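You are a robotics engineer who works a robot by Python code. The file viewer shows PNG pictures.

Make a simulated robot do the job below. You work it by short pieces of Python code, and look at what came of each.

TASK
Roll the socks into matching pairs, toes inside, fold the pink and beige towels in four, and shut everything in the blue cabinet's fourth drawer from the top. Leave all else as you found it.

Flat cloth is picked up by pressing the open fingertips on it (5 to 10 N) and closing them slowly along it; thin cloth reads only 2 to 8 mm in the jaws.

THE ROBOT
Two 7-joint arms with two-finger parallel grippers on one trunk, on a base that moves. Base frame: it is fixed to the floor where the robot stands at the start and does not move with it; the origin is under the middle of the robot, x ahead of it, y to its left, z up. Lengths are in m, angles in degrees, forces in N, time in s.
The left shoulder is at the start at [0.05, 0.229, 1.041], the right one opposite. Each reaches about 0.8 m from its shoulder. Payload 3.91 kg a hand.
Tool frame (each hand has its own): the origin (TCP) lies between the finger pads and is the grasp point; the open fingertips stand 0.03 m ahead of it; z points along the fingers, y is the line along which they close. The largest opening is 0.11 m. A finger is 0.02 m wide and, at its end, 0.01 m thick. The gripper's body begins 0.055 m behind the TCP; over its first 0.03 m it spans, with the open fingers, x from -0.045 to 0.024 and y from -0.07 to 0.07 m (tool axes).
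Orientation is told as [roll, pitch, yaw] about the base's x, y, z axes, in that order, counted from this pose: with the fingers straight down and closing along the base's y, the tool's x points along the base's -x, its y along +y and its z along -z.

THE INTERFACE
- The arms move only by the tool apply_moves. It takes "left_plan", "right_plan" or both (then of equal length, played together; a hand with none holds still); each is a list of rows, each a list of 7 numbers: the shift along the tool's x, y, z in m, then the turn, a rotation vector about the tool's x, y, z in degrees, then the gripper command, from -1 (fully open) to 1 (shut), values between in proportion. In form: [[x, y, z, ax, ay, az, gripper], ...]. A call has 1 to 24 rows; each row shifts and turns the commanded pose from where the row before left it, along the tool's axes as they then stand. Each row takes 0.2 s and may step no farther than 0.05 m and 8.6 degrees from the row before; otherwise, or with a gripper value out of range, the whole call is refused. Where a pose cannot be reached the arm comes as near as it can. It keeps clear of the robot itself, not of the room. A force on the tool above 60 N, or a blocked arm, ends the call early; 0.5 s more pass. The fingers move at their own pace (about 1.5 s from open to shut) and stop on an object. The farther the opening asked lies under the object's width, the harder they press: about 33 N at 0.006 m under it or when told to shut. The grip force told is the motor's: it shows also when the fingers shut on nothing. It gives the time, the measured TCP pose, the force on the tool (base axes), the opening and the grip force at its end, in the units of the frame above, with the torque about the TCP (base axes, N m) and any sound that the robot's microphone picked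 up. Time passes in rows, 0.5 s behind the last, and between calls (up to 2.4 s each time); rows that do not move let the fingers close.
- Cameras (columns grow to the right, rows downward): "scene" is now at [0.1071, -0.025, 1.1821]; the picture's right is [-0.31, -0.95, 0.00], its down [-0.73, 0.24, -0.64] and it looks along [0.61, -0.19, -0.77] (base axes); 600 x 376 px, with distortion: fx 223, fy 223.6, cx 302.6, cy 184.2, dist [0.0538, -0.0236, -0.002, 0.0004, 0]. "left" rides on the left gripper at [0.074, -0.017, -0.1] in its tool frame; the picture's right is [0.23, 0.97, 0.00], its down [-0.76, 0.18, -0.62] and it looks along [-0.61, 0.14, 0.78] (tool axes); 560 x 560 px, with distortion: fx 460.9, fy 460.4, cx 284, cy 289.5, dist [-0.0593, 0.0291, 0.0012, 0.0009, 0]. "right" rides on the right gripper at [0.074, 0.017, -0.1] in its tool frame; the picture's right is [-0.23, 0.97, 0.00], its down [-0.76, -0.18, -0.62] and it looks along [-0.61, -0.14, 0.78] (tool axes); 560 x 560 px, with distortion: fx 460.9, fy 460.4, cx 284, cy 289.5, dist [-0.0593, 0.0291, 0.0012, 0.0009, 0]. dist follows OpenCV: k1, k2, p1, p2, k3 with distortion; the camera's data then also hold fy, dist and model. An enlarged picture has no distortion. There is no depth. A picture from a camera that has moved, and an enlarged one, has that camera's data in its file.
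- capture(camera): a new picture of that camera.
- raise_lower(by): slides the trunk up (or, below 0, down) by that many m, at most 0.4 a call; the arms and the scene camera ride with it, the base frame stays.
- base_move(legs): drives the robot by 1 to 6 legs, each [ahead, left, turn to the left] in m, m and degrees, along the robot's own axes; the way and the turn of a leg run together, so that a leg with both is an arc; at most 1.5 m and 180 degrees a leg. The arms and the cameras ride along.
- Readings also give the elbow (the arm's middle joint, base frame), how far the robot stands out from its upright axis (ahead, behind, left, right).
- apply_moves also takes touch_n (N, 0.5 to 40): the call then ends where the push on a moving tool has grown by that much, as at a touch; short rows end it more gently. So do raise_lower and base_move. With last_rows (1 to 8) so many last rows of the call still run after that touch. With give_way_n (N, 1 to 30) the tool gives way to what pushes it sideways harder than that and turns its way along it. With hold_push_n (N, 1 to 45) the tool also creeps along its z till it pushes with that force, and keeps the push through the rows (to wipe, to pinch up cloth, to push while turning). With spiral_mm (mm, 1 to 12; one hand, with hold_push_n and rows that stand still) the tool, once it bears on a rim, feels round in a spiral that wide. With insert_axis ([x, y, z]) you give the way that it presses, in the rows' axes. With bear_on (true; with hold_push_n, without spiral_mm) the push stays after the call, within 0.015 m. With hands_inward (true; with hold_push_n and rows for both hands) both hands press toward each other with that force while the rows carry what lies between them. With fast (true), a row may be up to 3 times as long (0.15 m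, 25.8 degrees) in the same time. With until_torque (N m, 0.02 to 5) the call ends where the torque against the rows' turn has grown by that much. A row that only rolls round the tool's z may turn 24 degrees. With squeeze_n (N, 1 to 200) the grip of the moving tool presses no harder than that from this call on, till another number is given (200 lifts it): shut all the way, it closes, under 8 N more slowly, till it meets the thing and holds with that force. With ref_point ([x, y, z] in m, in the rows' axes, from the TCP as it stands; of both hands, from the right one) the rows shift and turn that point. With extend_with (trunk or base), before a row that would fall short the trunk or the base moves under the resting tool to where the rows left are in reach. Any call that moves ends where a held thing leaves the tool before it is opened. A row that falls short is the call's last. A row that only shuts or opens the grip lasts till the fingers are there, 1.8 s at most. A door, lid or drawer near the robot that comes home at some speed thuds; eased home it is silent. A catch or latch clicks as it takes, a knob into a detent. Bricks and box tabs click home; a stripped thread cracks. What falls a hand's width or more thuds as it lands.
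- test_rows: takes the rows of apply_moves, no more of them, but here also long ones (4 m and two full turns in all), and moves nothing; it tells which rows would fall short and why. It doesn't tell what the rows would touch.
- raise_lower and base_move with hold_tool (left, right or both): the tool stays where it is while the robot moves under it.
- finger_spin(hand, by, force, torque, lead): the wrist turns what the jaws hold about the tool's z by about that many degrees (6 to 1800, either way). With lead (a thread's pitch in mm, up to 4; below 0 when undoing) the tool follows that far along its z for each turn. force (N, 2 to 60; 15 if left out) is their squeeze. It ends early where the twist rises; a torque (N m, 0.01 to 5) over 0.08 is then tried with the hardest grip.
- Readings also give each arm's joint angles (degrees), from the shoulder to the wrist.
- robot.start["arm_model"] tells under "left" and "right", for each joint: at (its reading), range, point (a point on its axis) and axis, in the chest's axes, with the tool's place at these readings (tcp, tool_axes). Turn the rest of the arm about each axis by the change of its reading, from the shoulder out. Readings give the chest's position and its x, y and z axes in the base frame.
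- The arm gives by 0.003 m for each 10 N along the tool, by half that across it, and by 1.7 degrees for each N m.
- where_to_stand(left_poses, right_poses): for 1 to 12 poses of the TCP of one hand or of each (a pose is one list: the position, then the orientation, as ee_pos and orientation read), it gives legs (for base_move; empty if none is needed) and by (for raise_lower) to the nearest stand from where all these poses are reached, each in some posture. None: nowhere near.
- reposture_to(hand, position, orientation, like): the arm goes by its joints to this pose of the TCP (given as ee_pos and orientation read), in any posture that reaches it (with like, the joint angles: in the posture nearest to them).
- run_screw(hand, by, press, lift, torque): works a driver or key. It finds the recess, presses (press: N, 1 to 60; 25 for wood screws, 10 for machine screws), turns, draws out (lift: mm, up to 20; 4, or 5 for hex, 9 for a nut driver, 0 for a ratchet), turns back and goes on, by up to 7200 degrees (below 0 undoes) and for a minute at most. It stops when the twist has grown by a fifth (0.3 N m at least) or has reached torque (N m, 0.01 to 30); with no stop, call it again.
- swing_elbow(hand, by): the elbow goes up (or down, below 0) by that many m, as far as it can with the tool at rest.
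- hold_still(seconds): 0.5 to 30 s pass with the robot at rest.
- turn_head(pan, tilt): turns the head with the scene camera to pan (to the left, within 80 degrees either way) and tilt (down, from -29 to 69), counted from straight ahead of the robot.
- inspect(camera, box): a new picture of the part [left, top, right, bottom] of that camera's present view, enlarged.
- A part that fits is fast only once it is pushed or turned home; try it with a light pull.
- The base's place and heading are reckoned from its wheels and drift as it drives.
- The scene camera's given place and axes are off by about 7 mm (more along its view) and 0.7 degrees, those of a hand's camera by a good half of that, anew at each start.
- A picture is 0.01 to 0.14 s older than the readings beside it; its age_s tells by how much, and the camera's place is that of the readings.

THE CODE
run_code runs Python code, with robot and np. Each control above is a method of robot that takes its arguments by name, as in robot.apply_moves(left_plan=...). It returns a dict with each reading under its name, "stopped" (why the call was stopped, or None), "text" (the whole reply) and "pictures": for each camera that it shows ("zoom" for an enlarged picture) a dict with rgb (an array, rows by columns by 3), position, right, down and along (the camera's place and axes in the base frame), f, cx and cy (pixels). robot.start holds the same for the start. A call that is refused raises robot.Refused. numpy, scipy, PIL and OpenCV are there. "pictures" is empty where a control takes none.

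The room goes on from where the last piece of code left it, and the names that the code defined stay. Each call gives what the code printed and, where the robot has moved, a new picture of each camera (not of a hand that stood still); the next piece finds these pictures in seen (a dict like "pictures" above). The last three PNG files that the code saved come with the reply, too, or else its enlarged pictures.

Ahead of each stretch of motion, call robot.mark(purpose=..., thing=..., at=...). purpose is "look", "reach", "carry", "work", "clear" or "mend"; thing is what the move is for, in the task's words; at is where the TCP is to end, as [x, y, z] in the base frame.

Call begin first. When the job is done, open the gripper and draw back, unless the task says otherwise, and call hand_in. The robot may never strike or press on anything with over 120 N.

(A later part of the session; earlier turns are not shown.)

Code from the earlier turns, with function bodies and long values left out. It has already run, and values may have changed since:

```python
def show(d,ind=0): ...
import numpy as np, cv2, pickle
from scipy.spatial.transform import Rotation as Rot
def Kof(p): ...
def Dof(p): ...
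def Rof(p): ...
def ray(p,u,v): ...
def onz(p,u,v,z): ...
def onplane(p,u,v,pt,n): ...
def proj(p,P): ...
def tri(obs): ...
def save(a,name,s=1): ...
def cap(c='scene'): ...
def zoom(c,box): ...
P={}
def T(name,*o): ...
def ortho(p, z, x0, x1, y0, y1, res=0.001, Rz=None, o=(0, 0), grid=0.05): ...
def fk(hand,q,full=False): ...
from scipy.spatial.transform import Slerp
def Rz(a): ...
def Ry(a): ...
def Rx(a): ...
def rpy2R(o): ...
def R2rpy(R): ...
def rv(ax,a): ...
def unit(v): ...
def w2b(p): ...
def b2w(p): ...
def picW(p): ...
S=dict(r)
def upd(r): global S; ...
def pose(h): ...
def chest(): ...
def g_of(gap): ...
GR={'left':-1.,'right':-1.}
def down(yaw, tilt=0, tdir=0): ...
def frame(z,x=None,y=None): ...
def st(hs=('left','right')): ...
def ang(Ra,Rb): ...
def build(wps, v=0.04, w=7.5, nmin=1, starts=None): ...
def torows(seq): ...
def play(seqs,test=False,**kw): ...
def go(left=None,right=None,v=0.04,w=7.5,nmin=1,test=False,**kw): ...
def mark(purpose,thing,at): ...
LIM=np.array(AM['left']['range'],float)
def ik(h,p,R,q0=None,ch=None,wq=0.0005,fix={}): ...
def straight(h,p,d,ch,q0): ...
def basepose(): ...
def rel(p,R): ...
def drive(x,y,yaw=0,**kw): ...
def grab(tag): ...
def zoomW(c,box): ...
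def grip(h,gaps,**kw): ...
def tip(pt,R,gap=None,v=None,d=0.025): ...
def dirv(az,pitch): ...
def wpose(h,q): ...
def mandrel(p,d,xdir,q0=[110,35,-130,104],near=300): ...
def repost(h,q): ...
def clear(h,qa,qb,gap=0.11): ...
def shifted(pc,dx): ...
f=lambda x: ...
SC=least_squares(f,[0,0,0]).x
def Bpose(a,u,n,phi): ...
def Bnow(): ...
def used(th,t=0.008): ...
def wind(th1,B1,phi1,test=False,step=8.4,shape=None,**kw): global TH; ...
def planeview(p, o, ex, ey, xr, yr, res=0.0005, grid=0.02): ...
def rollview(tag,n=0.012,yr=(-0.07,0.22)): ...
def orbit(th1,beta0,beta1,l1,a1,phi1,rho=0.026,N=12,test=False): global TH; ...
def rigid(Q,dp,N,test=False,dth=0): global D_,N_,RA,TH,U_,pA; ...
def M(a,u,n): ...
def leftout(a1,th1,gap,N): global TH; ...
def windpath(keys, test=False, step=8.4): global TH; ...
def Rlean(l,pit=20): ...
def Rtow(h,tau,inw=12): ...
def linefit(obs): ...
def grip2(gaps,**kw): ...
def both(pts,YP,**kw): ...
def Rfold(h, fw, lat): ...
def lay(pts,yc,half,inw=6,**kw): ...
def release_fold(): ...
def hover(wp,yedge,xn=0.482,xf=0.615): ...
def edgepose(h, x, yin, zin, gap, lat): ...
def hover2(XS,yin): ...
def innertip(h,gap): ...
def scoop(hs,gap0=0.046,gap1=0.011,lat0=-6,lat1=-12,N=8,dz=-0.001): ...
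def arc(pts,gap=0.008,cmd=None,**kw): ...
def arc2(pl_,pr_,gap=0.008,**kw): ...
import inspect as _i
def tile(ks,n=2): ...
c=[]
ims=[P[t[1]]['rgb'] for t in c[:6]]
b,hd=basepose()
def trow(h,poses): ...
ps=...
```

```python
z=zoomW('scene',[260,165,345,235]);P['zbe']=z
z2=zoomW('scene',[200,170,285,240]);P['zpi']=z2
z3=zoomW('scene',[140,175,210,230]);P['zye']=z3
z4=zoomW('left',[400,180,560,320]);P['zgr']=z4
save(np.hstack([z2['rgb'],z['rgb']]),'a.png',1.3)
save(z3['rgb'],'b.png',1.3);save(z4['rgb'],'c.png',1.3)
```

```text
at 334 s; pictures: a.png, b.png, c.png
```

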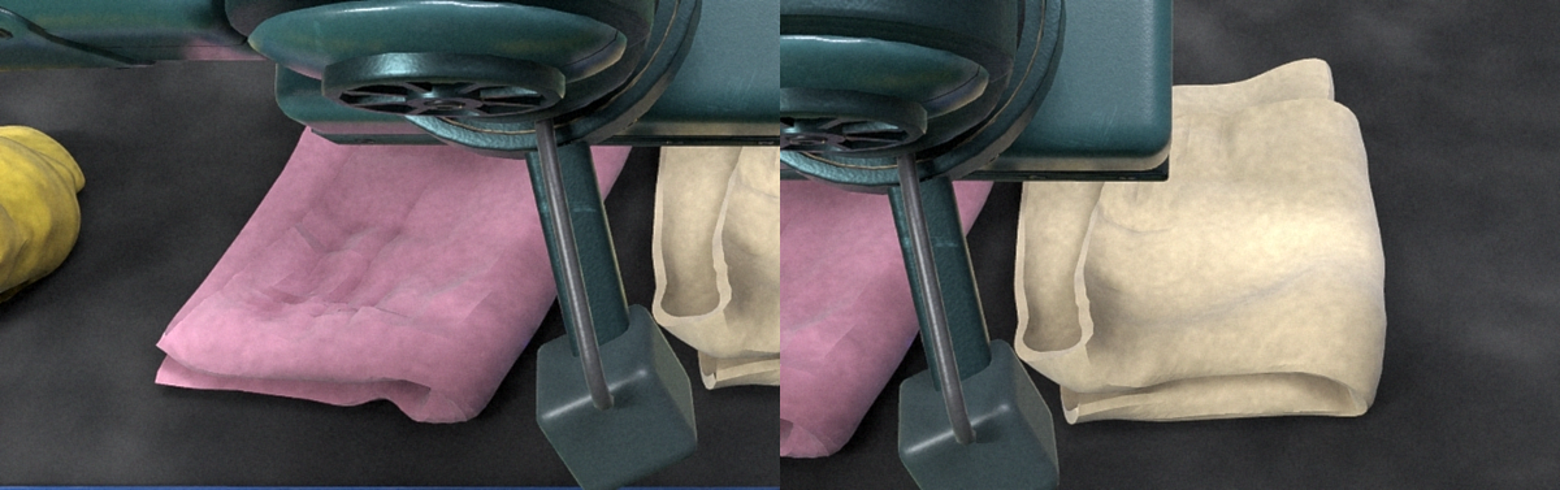

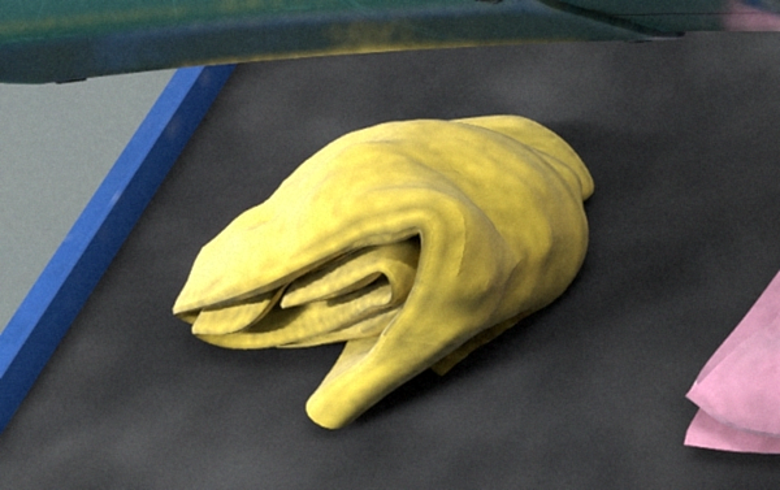

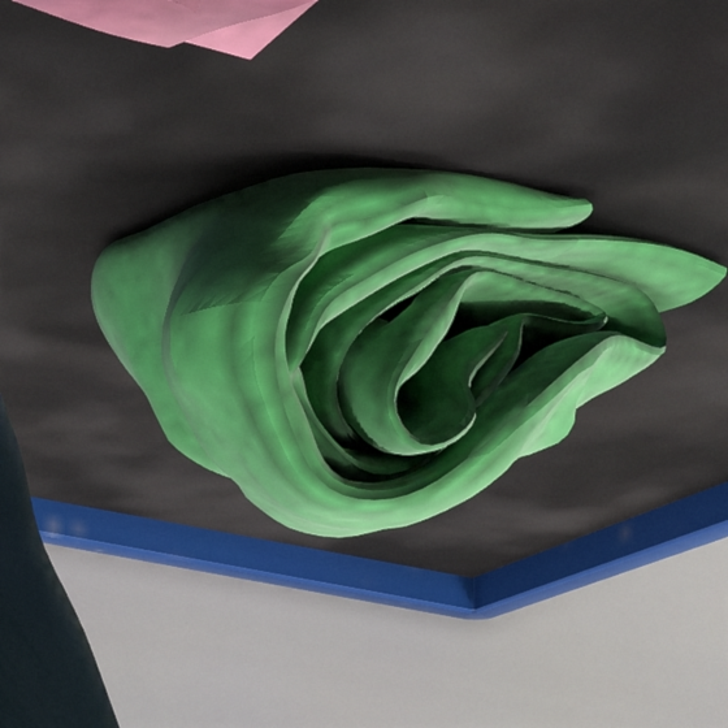

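```python
vis=[]
for k,p in P.items():
    if k[0] in 'lrs' and k[1:].isdigit() and int(k[1:])>=48:
        im=p['rgb'].astype(int);uv=proj(p,[[0.68,0.215,0.985],[0.51,0.26,0.985]])
        g=((im[...,1]-im[...,0]>45)&(im[...,1]>130)&(im[...,1]-im[...,2]>25))
        y=((im[...,0]>150)&(im[...,1]>130)&(im[...,2]<0.55*im[...,1]))
        vis.append((k,int(g.sum()),int(y.sum()),np.round(uv).astype(int).tolist(),np.round(p['position'],2).tolist()))
for v in vis:
    if v[1]>500 or v[2]>500: print(v)
```

```text
('s48', 1673, 553, [[285, 159], [264, 200]], [0.12, 0.16, 1.43])
('l48', 5364, 6834, [[280, 185], [365, 340]], [0.46, 0.47, 1.29])
('r48', 9733, 8507, [[148, -62], [35, 178]], [0.59, 0.04, 1.29])
('s49', 442, 580, [[285, 159], [264, 199]], [0.12, 0.16, 1.43])
('s50', 2287, 609, [[285, 159], [264, 199]], [0.12, 0.16, 1.43])
('s51', 2358, 650, [[285, 159], [264, 200]], [0.12, 0.16, 1.43])
('s52', 1852, 674, [[256, 161], [229, 203]], [0.14, 0.07, 1.43])
('l55', 1813, 0, [[560, 334], [840, 295]], [0.33, -0.14, 1.08])
('l56', 2797, 0, [[547, 335], [852, 293]], [0.34, -0.07, 1.1])
('l57', 509, 0, [[508, 449], [858, 511]], [0.34, 0.11, 1.06])
('s58', 824, 364, [[257, 161], [229, 203]], [0.14, 0.07, 1.43])
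('l58', 2815, 6499, [[367, 244], [563, 146]], [0.33, 0.1, 1.14])
('r58', 20843, 6150, [[95, 42], [115, 361]], [0.6, 0.11, 1.23])
('s59', 696, 689, [[257, 161], [229, 203]], [0.14, 0.07, 1.43])
('s60', 656, 1678, [[208, 161], [170, 203]], [0.14, -0.08, 1.43])
('s61', 1556, 890, [[208, 161], [170, 203]], [0.14, -0.08, 1.43])
('s62', 1560, 890, [[208, 161], [170, 203]], [0.14, -0.08, 1.43])
('s63', 1483, 1928, [[208, 161], [170, 203]], [0.14, -0.08, 1.43])
('s64', 436, 536, [[208, 161], [170, 203]], [0.14, -0.08, 1.43])
('s65', 433, 666, [[208, 161], [170, 203]], [0.14, -0.08, 1.43])
('s66', 450, 1541, [[208, 161], [170, 203]], [0.14, -0.08, 1.43])
('s67', 436, 1341, [[208, 161], [170, 203]], [0.14, -0.08, 1.43])
('s68', 456, 884, [[208, 161], [170, 203]], [0.14, -0.08, 1.43])
('s69', 457, 1672, [[208, 160], [170, 203]], [0.14, -0.08, 1.43])
('l69', 3782, 0, [[510, 267], [769, 191]], [0.33, -0.04, 1.15])
('r69', 280, 1531, [[-131, 91], [-73, 372]], [0.59, -0.03, 1.24])
at 334 s; pictures: none, as the robot has not moved
```

```python
a=ortho(P['r58'],0.98,0.58,0.78,0.11,0.33,0.0005,grid=0.02)
b_=ortho(P['l48'],0.98,0.58,0.78,0.11,0.33,0.0005,grid=0.02)
c=ortho(P['r48'],0.98,0.58,0.78,0.11,0.33,0.0005,grid=0.02)
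save(np.hstack([a,b_,c]),'a.png',1.15)
save(np.hstack([P['r58']['rgb'],P['l48']['rgb'],P['l58']['rgb']]),'b.png',0.95)
a=ortho(P['lN0'],0.975,0.40,0.66,-0.18,0.08,0.0005,grid=0.02)
b_=ortho(P['rN0'],0.975,0.40,0.66,-0.18,0.08,0.0005,grid=0.02)
c=ortho(shifted(P['zbe'],SC),0.975,0.40,0.66,-0.18,0.08,0.0005,grid=0.02)
save(np.hstack([a,b_,c]),'c.png',1)
```

```text
at 334 s; pictures: a.png, b.png, c.png
```

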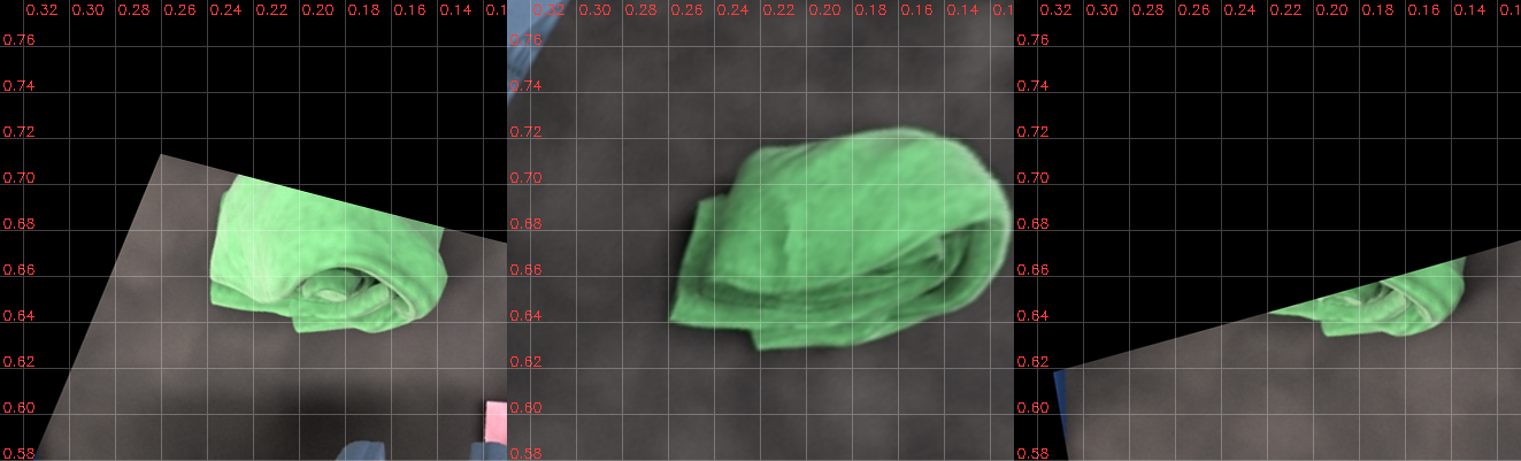

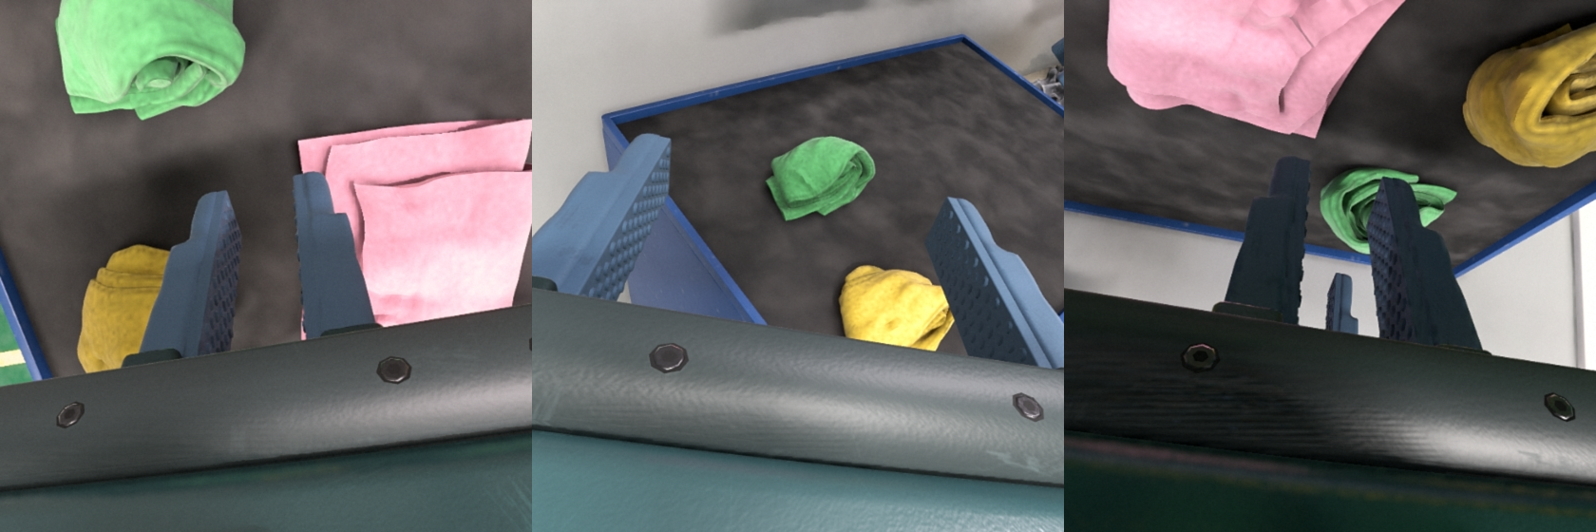

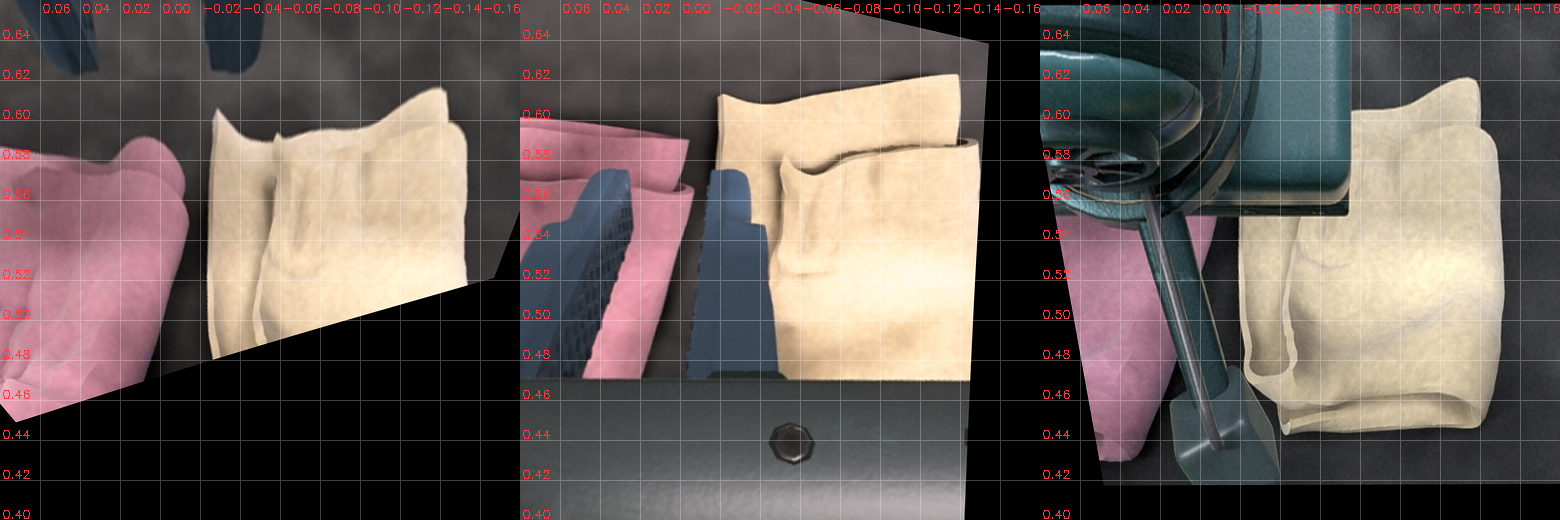

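```python
RLg=down(0,20,0);RRs=down(180,15,0)
Lw=[((0.47,0.10,1.115),down(0,30,0),0.11),tip((0.655,0.188,1.035),RLg,0.11)]
Rw=[((0.555,-0.085,1.11),down(180,20,0),0.012),tip((0.478,-0.095,1.025),RRs,0.012)]
t=go(Lw,Rw,test=True)
if 'every row' in t['text'] or 'fall short' not in t['text']:
    mark('reach','green sock roll',Lw[-1][0])
    go(Lw,Rw,v=0.035);st();grab('70')
    z=zoomW('scene',[255,165,345,235]);P['z70']=z;save(z['rgb'],'a.png',1.3)
```

```text
9 rows; every row is in reach
t 336.5 stopped: None | base [ 0.0216 -0.0784] 0.1 chest z 1.2783
left [0.6456 0.1887 1.059 ] rpy [  0.  -19.7  -0.1] z [ 0.34 -0.   -0.94] F [ 0.1 -0.6  0.3] gap 0.1098 gf 0.0 q [76.3, 38.9, -74.2, 72.6, 67.3, -76.7, 32.4] elb [0.32 0.33 1.22]
right [ 0.4712 -0.0948  1.0488] rpy [  -0.3   15.  -180. ] z [ 0.26  0.01 -0.97] F [ 0.3  0.7 -0.1] gap 0.0118 gf 0.1 q [76.5, 18.9, -83.2, 102.4, -116.9, 92.6, 81.4] elb [ 0.36 -0.39  1.21]
at 336 s; pictures: scene, right, left, a.png
```

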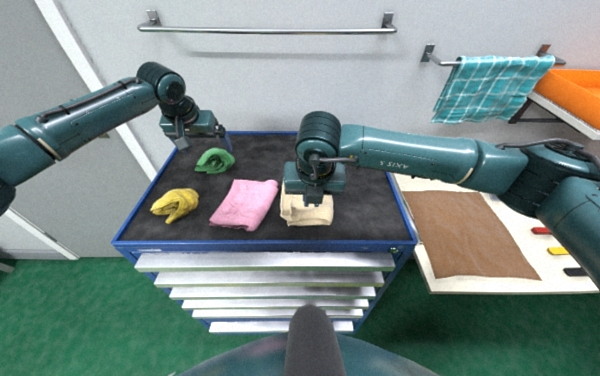

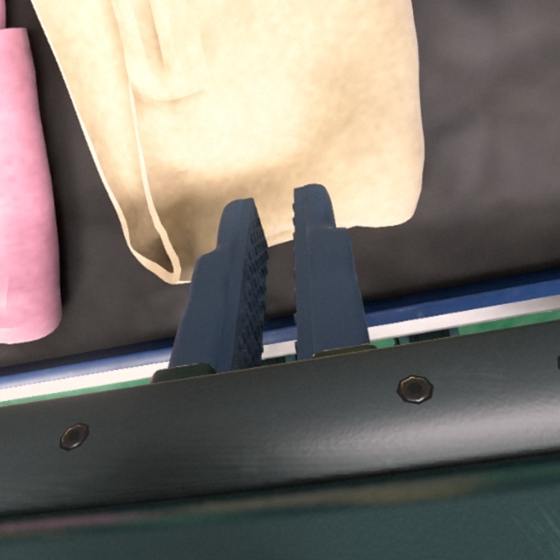

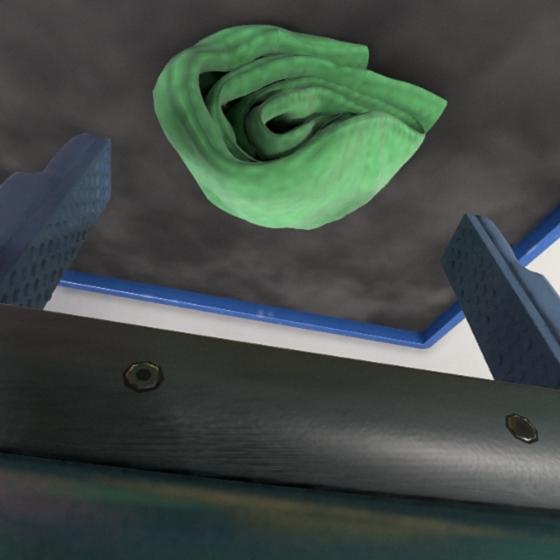

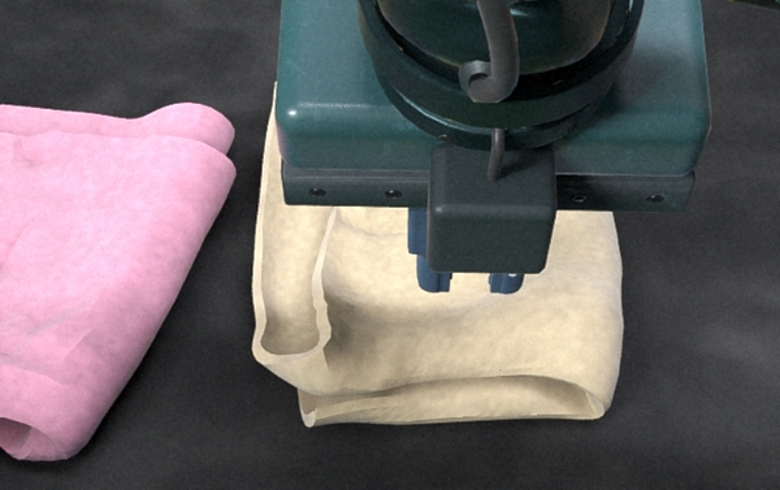

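```python
zs=shifted(P['z70'],SC)
T('flap near',(P['r70'],177,281),(zs,322/1.3,345/1.3))
T('flap near2',(P['r70'],160,278),(zs,268/1.3,360/1.3))
T('flap B',(P['r70'],130,250),(zs,257/1.3,330/1.3))
T('beige near right',(P['r70'],412,218),(zs,603/1.3,415/1.3))
for u,v in((447,101),(368,46)): print('cuff',onz(P['l70'],u,v,0.965))
T('cuff in',(P['l70'],447,101),(P['zgr'],726/1.3,268/1.3),(P['l48'],(785-532)/0.95,220/0.95))
T('left tip',(P['l70'],424,133),(P['zgr'],663/1.3,345/1.3))
for z_ in (0.975,0.985,0.995): print('right side',z_,onz(P['l70'],153,95,z_))
zg=zoomW('scene',[185,135,245,185]);P['zg70']=zg
a=ortho(P['l70'],0.975,0.60,0.78,0.11,0.29,0.0004,grid=0.02)
save(np.hstack([a,cv2.resize(zg['rgb'],(717,450))]),'a.png',1.2)
```

```text
flap near [ 0.4583 -0.0467  0.9991] [0.001 0.001]
flap near2 [ 0.4581 -0.0318  0.9888] [0.0026 0.0026]
flap B [ 0.4721 -0.0252  0.9881] [0.0005 0.0005]
beige near right [ 0.455  -0.1428  0.9646] [0.0012 0.0012]
cuff [0.6412 0.246  0.965 ]
cuff [0.6283 0.2082 0.965 ]
cuff in [0.6508 0.2469 0.9552] [0.0051 0.0035 0.0049]
left tip [0.6608 0.2426 0.9646] [0.0032 0.0032]
right side 0.975 [0.6622 0.1333 0.975 ]
right side 0.985 [0.6544 0.1358 0.985 ]
right side 0.995 [0.6466 0.1383 0.995 ]
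Traceback (most recent call last):
  File "code129", line 13, in <module>
    save(np.hstack([a,cv2.resize(zg['rgb'],(717,450))]),'a.png',1.2)
         ~~~~~~~~~^^^^^^^^^^^^^^^^^^^^^^^^^^^^^^^^^^^^^
ValueError: all the input array dimensions except for the concatenation axis must match exactly, but along dimension 0, the array at index 0 has size 451 and the array at index 1 has size 450
at 336 s; pictures: 557_zoom.png
```

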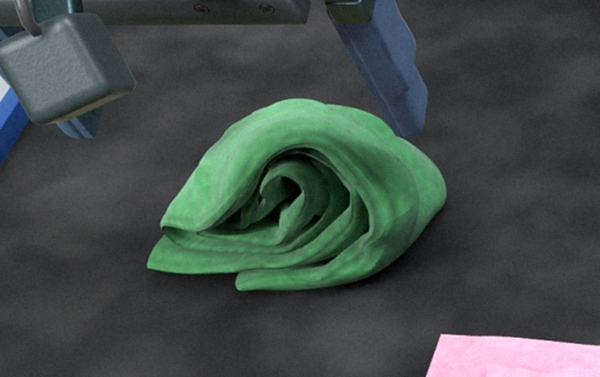

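```python
Rw=[tip((0.476,-0.090,0.987),RRs,0.012,0.02),tip((0.475,-0.070,0.9835),RRs,None,0.008),tip((0.474,-0.030,0.982),RRs,None,0.008),tip((0.474,-0.026,0.980),RRs,None,0.008),tip((0.474,-0.026,1.01),RRs,None,0.015),tip((0.46,-0.10,1.07),RRs,None,0.03)]
mark('work','beige towel',Rw[3][0])
go(right=Rw);st(['right']);grab('71')
z=zoomW('scene',[255,165,345,235]);P['z71']=z;save(z['rgb'],'a.png',1.3)
```

```text
t 340.2 stopped: None | base [ 0.0216 -0.0784] 0.1 chest z 1.2783
right [ 0.4538 -0.0998  1.0942] rpy [   0.1   15.1 -179.9] z [ 0.26 -0.   -0.97] F [ 0.1  0.3 -0.5] gap 0.0118 gf 0.1 q [79.5, 19.5, -78.8, 107.3, -112.6, 99.0, 83.7] elb [ 0.37 -0.39  1.23]
at 340 s; pictures: scene, right, a.png
```

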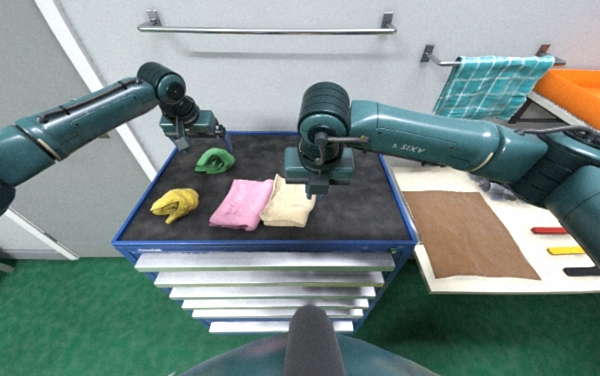

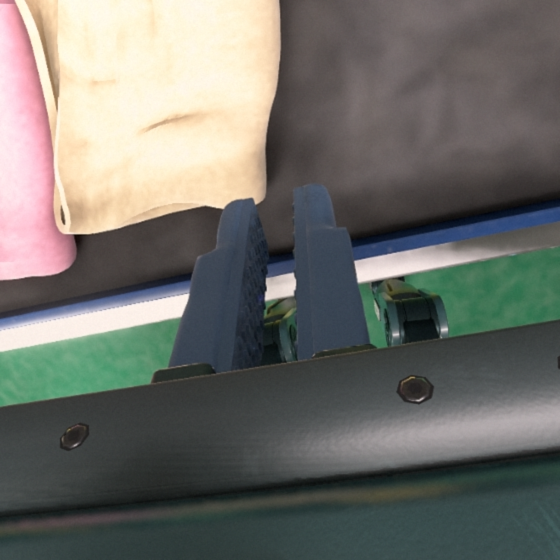

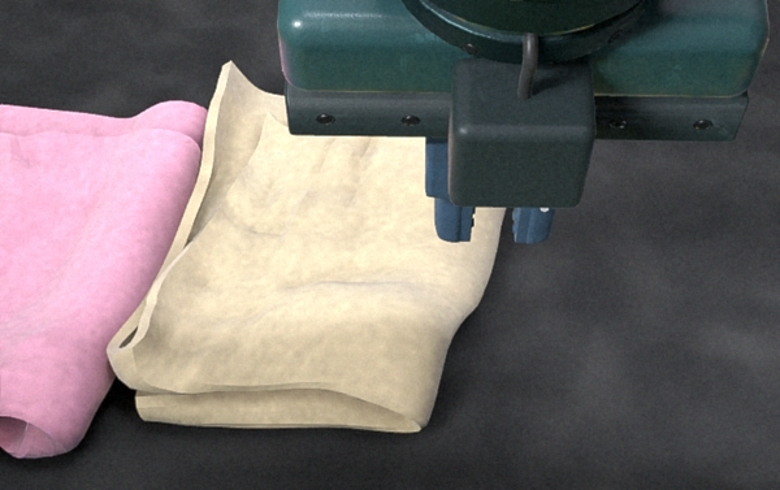

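```python
p,R=pose('left')
for s in(1,-1):
    print(s,np.round(proj(P['l71'],[p+R@np.array([dx,s*0.0549,0.03]) for dx in(0.01,-0.01)]),0))
```

```text
1 [[455. 230.]
 [430. 277.]]
-1 [[112. 157.]
 [112. 215.]]
at 340 s; pictures: none, as the robot has not moved
```

```python
Lw=[tip((0.668,0.185,1.005),RLg,0.11,0.02),tip((0.676,0.188,0.985),RLg,0.11,0.012),tip((0.679,0.1935,0.973),RLg,0.11,0.008)]
mark('reach','green sock roll',Lw[-1][0])
go(Lw)
p,R=pose('left');go([(p+[0,0,-0.009],R,0.11,0.003)],touch_n=2.5);st(['left']);grab('72')
z=zoomW('scene',[185,135,245,185]);save(z['rgb'],'a.png',1.3)
```

```text
t 342.9 stopped: None | base [ 0.0216 -0.0784] 0.1 chest z 1.2783
left [0.6706 0.1939 0.9874] rpy [  0.3 -19.9   0.2] z [ 0.34  0.01 -0.94] F [-0.2 -0.4  0.4] gap 0.1098 gf 0.1 q [70.8, 32.7, -74.7, 59.3, 64.6, -68.0, 27.2] elb [0.33 0.3  1.19]
at 343 s; pictures: scene, left, a.png
```

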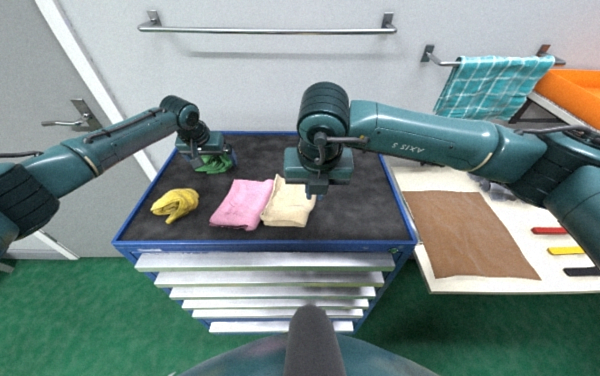

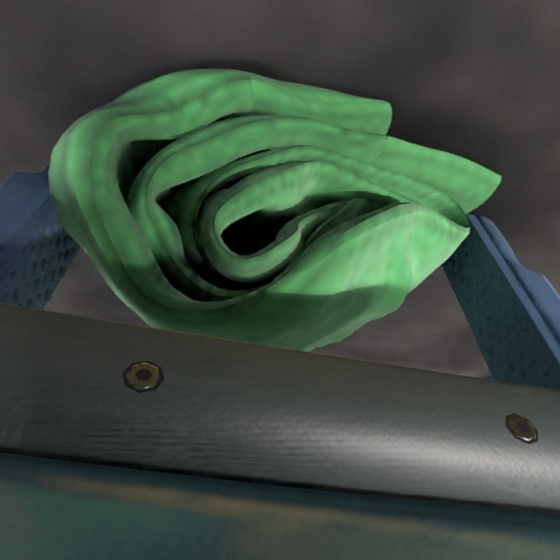

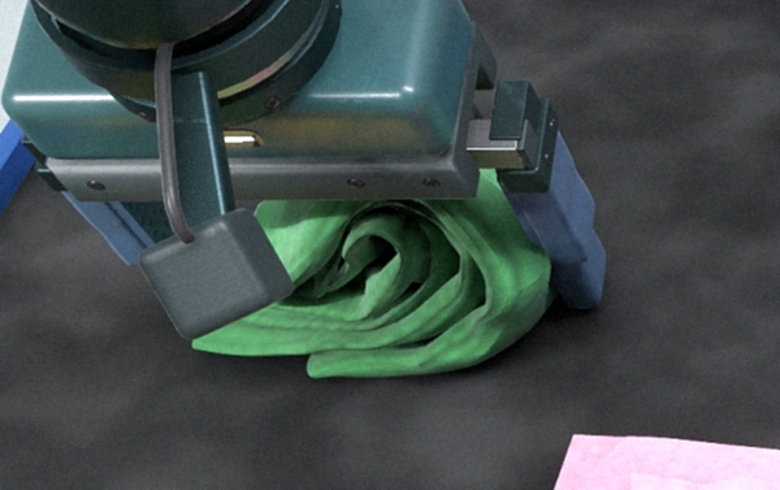

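```python
p,R=pose('left');go([(p+[0,0,-0.007],R,0.11,0.003)],touch_n=2.5);st(['left'])
grip('left',[0.104,0.098,0.092,0.086,0.08,0.074,0.068],squeeze_n=12);st(['left']);grab('73')
```

```text
STOPPED stopped in row 2 (left hand): the force on the tool changed by as much as was asked; the commanded pose now lies on the row's line, as far along as the tool got
t 343.9 stopped: stopped in row 2 (left hand): the force on the tool changed by as much as was asked; the commanded pose now lies on the row's line, as far along as the tool got | base [ 0.0216 -0.0784] 0.1 chest z 1.2783
left [0.6706 0.1936 0.9864] rpy [  0.3 -19.9   0.2] z [ 0.34  0.01 -0.94] F [-0.1 -0.4  0.4] gap 0.1098 gf 0.0 q [70.7, 32.6, -74.6, 59.2, 64.6, -67.9, 27.2] elb [0.33 0.3  1.19]
t 355.9 stopped: None | base [ 0.0216 -0.0784] 0.1 chest z 1.2783
left [0.6705 0.1935 0.9866] rpy [  0.2 -19.9   0.2] z [ 0.34  0.   -0.94] F [ 0.1 -0.3  0.3] gap 0.068 gf 0.4 q [70.7, 32.6, -74.6, 59.2, 64.6, -67.9, 27.2] elb [0.33 0.3  1.19]
at 356 s; pictures: scene, left
```

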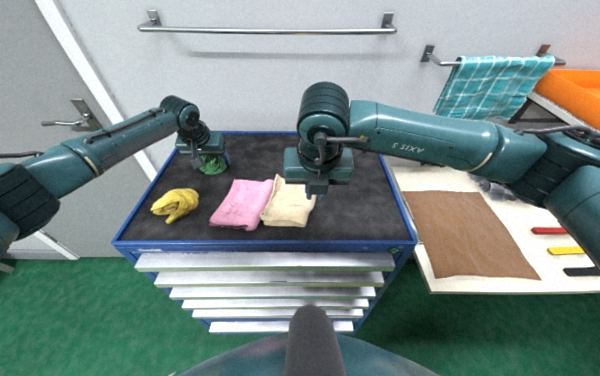

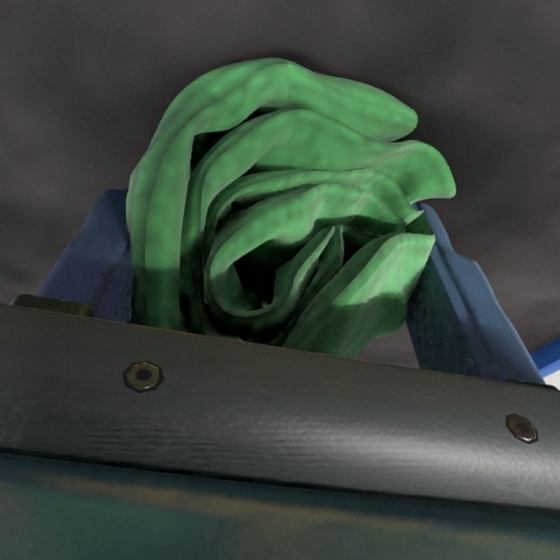

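```python
grip('left',[0.036],squeeze_n=8);st(['left']);grab('74')
z=zoomW('scene',[185,135,245,185]);save(z['rgb'],'a.png',1.3)
```

```text
t 358.4 stopped: None | base [ 0.0216 -0.0784] 0.1 chest z 1.2783
left [0.6704 0.1932 0.9868] rpy [  0.1 -19.9   0.3] z [ 0.34  0.   -0.94] F [-0.  -0.3  0.6] gap 0.0346 gf 1.5 q [70.7, 32.7, -74.5, 59.3, 64.5, -67.9, 27.3] elb [0.33 0.3  1.19]
at 359 s; pictures: scene, left, a.png
```

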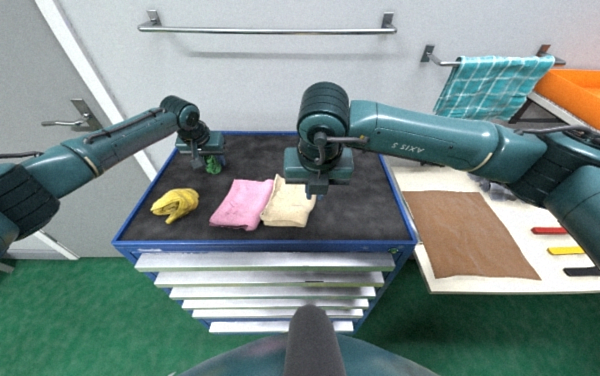

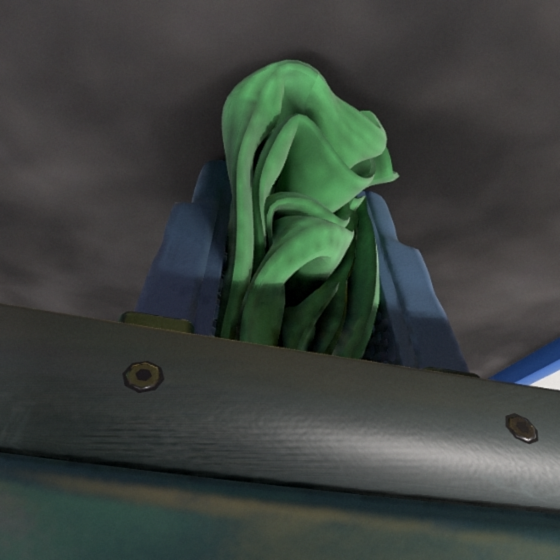

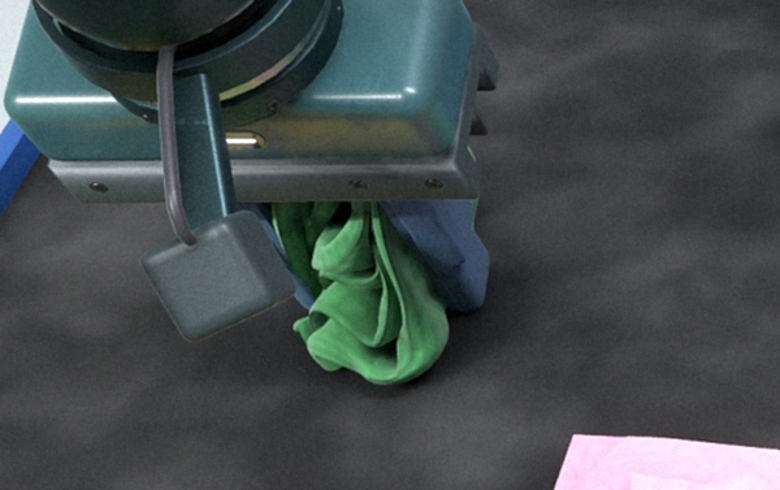

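```python
grip('left',[0.02],squeeze_n=6);st(['left'])
p,R=pose('left')
Lw=[(p+[-0.005,0,0.04],R,None,0.02),(p+[-0.06,0,0.10],R,None,0.03),((0.48,0.19,1.11),R,None,0.035)]
mark('carry','green sock roll',Lw[-1][0])
go(Lw);st(['left']);grab('75')
z=zoomW('scene',[130,110,250,230]);save(z['rgb'],'a.png',1.3)
```

```text
t 359.5 stopped: None | base [ 0.0216 -0.0784] 0.1 chest z 1.2783
left [0.6703 0.1931 0.9868] rpy [  0.1 -20.    0.3] z [ 0.34  0.   -0.94] F [-0.  -0.5  0.7] gap 0.0258 gf 3.8 q [70.6, 32.7, -74.5, 59.4, 64.5, -67.9, 27.3] elb [0.33 0.3  1.19]
t 361.9 stopped: None | base [ 0.0216 -0.0784] 0.1 chest z 1.2782
left [0.4798 0.1917 1.1096] rpy [  0.2 -19.9  -0. ] z [ 0.34  0.   -0.94] F [-0.  -0.9  0.1] gap 0.0236 gf 5.6 q [73.4, 62.7, -68.4, 118.0, 70.4, -87.5, 52.4] elb [0.22 0.42 1.24]
at 362 s; pictures: scene, left, a.png
```

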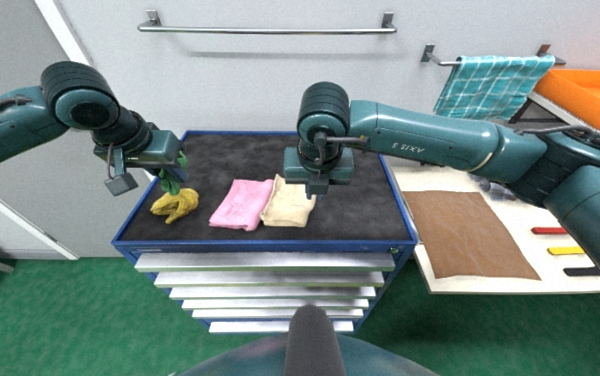

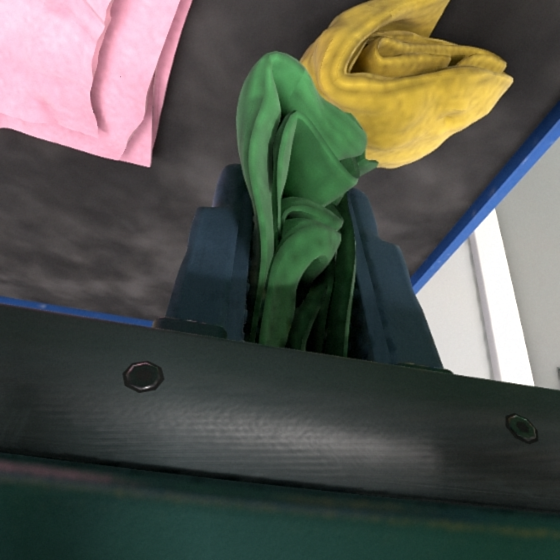

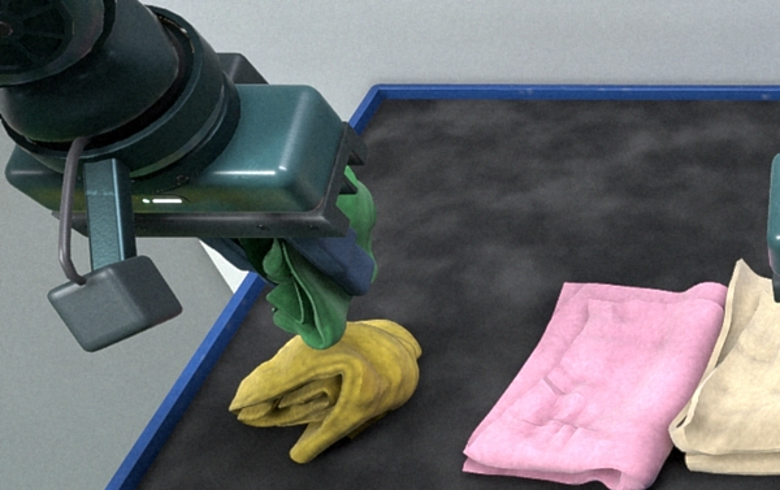

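```python
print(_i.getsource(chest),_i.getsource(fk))
def CH(x,y,z,yaw=0): return (np.array([x,y,z]),Rz(yaw))
def simpath(h,wps,q0,ch,p0=None,R0_=None,n=8,verbose=True):
    q=np.array(q0,float);c,Rc=ch
    a,B=fk(h,q);p=c+Rc@a;R=Rc@B;out=[]
    for P1,R1 in wps:
        sl=Slerp([0,1],Rot.from_matrix(np.array([R,R1])));me=0;ma=0
        for f in np.linspace(0,1,n+1)[1:]:
            q,e,an=ik(h,p+(np.array(P1)-p)*f,sl(f).as_matrix(),q,ch);me=max(me,e);ma=max(ma,an)
        p,R=np.array(P1,float),R1;out.append(q.copy())
        if verbose: print('  ',np.round(P1,3),np.round(q),'err',round(me,4),round(ma,1),'margin',np.round(np.minimum(q-LIM[:,0],LIM[:,1]-q).min()))
    return out
ch=CH(-0.19,0.0,1.04)
qr=S['right_joint angles']
for nm,xs in (('cam out',-1),('cam in',1)):
  for az in (15,30):
    Rh=frame(dirv(az,0),x=(0,xs,0));print(nm,az)
    mid=frame(dirv(az,45),x=(0,xs,0))
    simpath('right',[((0.25,-0.12,0.72),mid),((0.29,-0.13,0.63),Rh),((0.362,-0.11,0.63),Rh),((0.20,-0.11,0.63),Rh),((0.04,-0.11,0.63),Rh)],qr,ch)
```

```text
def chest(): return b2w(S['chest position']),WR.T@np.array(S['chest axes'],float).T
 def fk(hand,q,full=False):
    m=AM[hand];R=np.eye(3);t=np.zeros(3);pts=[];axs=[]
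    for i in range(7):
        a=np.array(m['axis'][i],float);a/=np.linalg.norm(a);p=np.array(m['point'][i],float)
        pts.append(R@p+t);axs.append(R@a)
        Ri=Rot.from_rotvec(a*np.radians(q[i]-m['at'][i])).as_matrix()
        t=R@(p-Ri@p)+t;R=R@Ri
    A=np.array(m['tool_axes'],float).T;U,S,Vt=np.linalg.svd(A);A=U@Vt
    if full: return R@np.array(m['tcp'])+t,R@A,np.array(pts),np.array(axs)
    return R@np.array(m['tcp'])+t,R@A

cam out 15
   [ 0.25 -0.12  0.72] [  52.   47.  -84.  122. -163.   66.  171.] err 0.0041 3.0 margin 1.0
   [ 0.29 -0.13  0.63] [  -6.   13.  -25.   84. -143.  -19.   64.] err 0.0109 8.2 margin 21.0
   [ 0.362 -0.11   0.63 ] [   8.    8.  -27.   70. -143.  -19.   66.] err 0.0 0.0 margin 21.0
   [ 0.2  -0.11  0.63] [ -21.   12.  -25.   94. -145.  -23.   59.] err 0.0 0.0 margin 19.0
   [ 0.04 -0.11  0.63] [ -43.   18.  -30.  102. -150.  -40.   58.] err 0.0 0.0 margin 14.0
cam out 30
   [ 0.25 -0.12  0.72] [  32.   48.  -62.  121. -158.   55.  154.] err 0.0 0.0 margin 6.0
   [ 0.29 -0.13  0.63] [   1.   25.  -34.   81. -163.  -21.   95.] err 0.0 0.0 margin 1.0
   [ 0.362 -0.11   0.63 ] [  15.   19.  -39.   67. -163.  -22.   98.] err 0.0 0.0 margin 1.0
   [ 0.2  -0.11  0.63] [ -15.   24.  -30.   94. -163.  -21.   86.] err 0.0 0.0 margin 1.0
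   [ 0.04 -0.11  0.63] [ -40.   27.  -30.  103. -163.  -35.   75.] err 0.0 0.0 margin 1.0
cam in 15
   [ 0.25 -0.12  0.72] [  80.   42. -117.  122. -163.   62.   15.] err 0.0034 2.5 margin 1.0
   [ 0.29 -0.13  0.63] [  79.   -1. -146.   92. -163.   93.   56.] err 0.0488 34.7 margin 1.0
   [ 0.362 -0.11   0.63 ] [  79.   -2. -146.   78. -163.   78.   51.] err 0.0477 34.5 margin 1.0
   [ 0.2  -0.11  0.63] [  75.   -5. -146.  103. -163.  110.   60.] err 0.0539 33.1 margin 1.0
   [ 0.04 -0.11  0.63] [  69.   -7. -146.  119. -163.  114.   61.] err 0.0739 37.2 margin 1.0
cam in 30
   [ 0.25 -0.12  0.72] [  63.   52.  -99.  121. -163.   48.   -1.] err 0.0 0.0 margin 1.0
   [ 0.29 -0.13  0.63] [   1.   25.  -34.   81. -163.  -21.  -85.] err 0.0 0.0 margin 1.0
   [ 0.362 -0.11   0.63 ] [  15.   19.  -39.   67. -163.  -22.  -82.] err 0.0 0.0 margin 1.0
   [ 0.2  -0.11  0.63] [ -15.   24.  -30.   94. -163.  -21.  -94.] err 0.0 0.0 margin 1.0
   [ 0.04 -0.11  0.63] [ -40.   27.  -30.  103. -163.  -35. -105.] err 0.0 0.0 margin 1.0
at 362 s; pictures: none, as the robot has not moved
```

```python
print(b2w([0,0,0]))
mark('reach','fourth drawer handle',(0.36,-0.11,0.63))
drive(-0.19,0.0,0);st();grab('76')
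z=zoomW('scene',[190,150,420,330]);P['z76']=z;save(z['rgb'],'a.png',1.6)
```

```text
[-0.1999 -0.178   0.    ]
t 370.4 stopped: None | base [-0.1951 -0.0028] 0.6 chest z 1.278
left [0.2636 0.2683 1.1098] rpy [  0.2 -19.8   0.4] z [ 0.34  0.01 -0.94] F [ 0.  -0.8  0. ] gap 0.0236 gf 5.1 q [73.5, 62.6, -68.4, 117.8, 70.6, -87.7, 52.3] elb [0.   0.49 1.24]
right [ 0.2392 -0.0222  1.0943] rpy [   0.3   15.  -179.5] z [ 0.26 -0.   -0.97] F [0.7 0.5 0. ] gap 0.0118 gf 0.1 q [79.5, 19.4, -78.8, 107.2, -112.5, 99.1, 83.7] elb [ 0.15 -0.32  1.23]
at 370 s; pictures: scene, right, left, a.png
```

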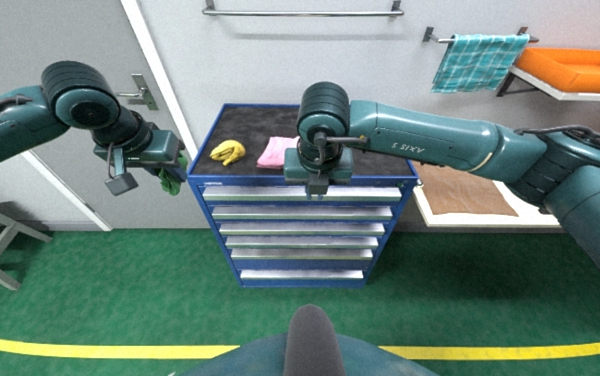

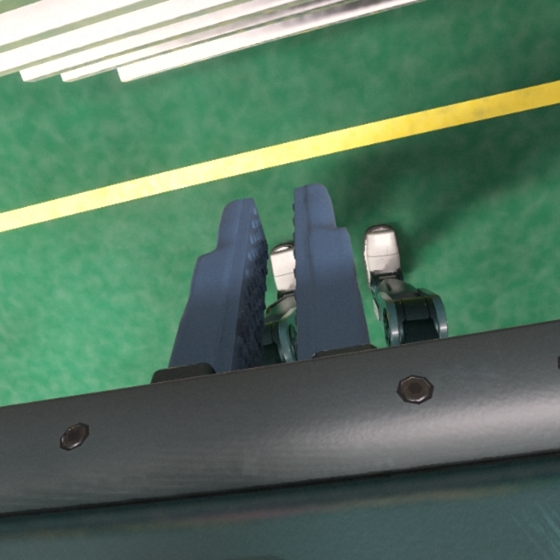

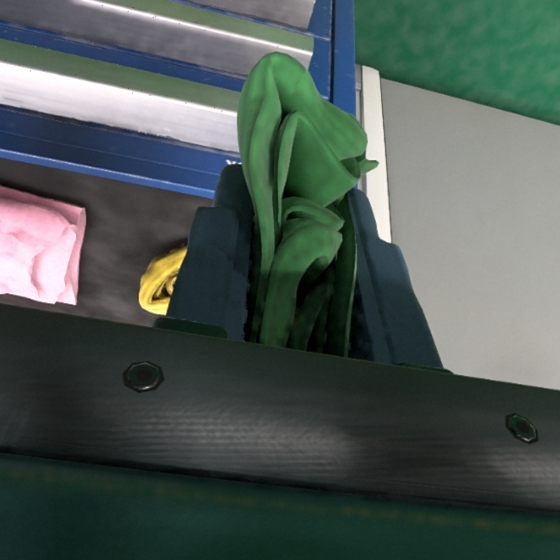

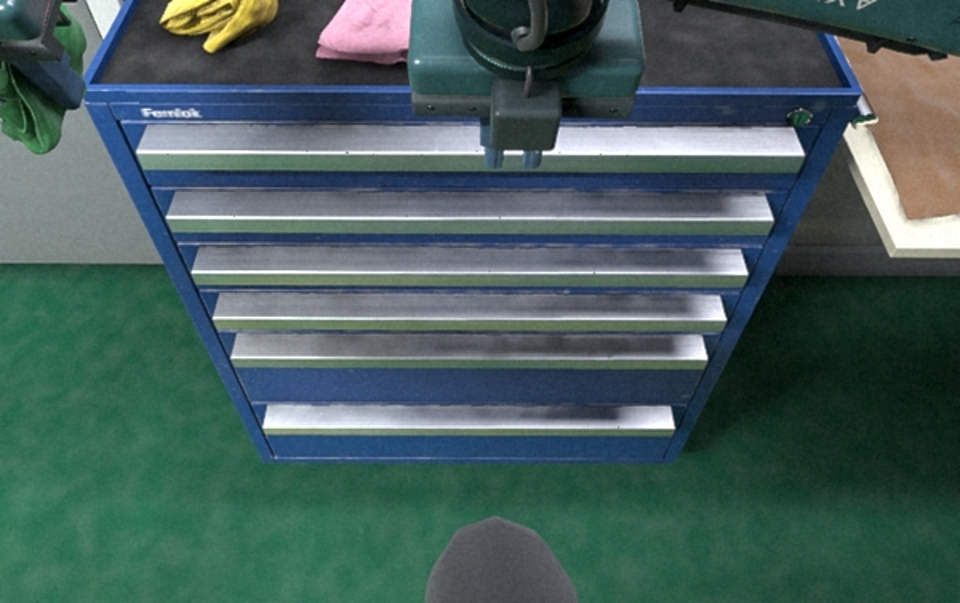

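```python
b,hd=basepose()
f=onz(P['r76'],383,226,0.03);print('toe',f-b)
o,d=ray(P['r76'],410,295);t=(f[1]-o[1])/d[1];print('knee?',o+t*d-b,o-b)
for zz in(0.35,0.45,0.55,0.65): print(zz,onz(P['r76'],410,295,zz)-b)
z=zoomW('right',[250,200,470,370]);save(z['rgb'],'b.png',1)
zz=P['z76'];za=P['zd1'];zb=P['zd2']
L76=[(136,152),(166,218),(191,273),(213,320),(230,358),(262,428)];R76=[(805,155),(775,221),(749,275),(726,321),(708,360),(675,429)]
LA=[(171,115),(232,167),(280,208),(319,242),(351,270),(405,318)];RB=[(366,114),(331,165),(304,207),(282,243),(263,269),(232,317)]
for i in range(6):
    T('L%d'%(i+1),(shifted(zz,SC),L76[i][0]/1.6,L76[i][1]/1.6),(shifted(za,SC),*LA[i]))
    T('R%d'%(i+1),(shifted(zz,SC),R76[i][0]/1.6,R76[i][1]/1.6),(shifted(zb,SC),*RB[i]))
```

```text
toe [ 0.1127 -0.1563  0.03  ]
knee? [ 0.0655 -0.1563  0.3651] [ 0.4792 -0.0364  1.2097]
0.35 [ 0.0581 -0.1584  0.35  ]
0.45 [ 0.1071 -0.1442  0.45  ]
0.55 [ 0.1561 -0.13    0.55  ]
0.65 [ 0.2051 -0.1158  0.65  ]
L1 [0.3731 0.2965 0.9185] [0.0008 0.0008]
R1 [ 0.3765 -0.2849  0.9169] [0.0009 0.0009]
L2 [0.3748 0.2985 0.8224] [0.0009 0.0009]
R2 [ 0.3792 -0.2864  0.8194] [0.0016 0.0016]
L3 [0.3765 0.3006 0.7255] [0.0012 0.0012]
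R3 [ 0.3784 -0.2851  0.7277] [0.0013 0.0013]
L4 [0.377  0.3013 0.6293] [0.0017 0.0017]
R4 [ 0.3752 -0.2821  0.6395] [0.0005 0.0005]
L5 [0.3768 0.3016 0.5381] [0.0007 0.0007]
R5 [ 0.3779 -0.2829  0.5428] [0.0012 0.0012]
L6 [0.3764 0.3027 0.3319] [0.0007 0.0007]
R6 [ 0.3765 -0.2804  0.3432] [0.0009 0.0009]
at 370 s; pictures: b.png
```

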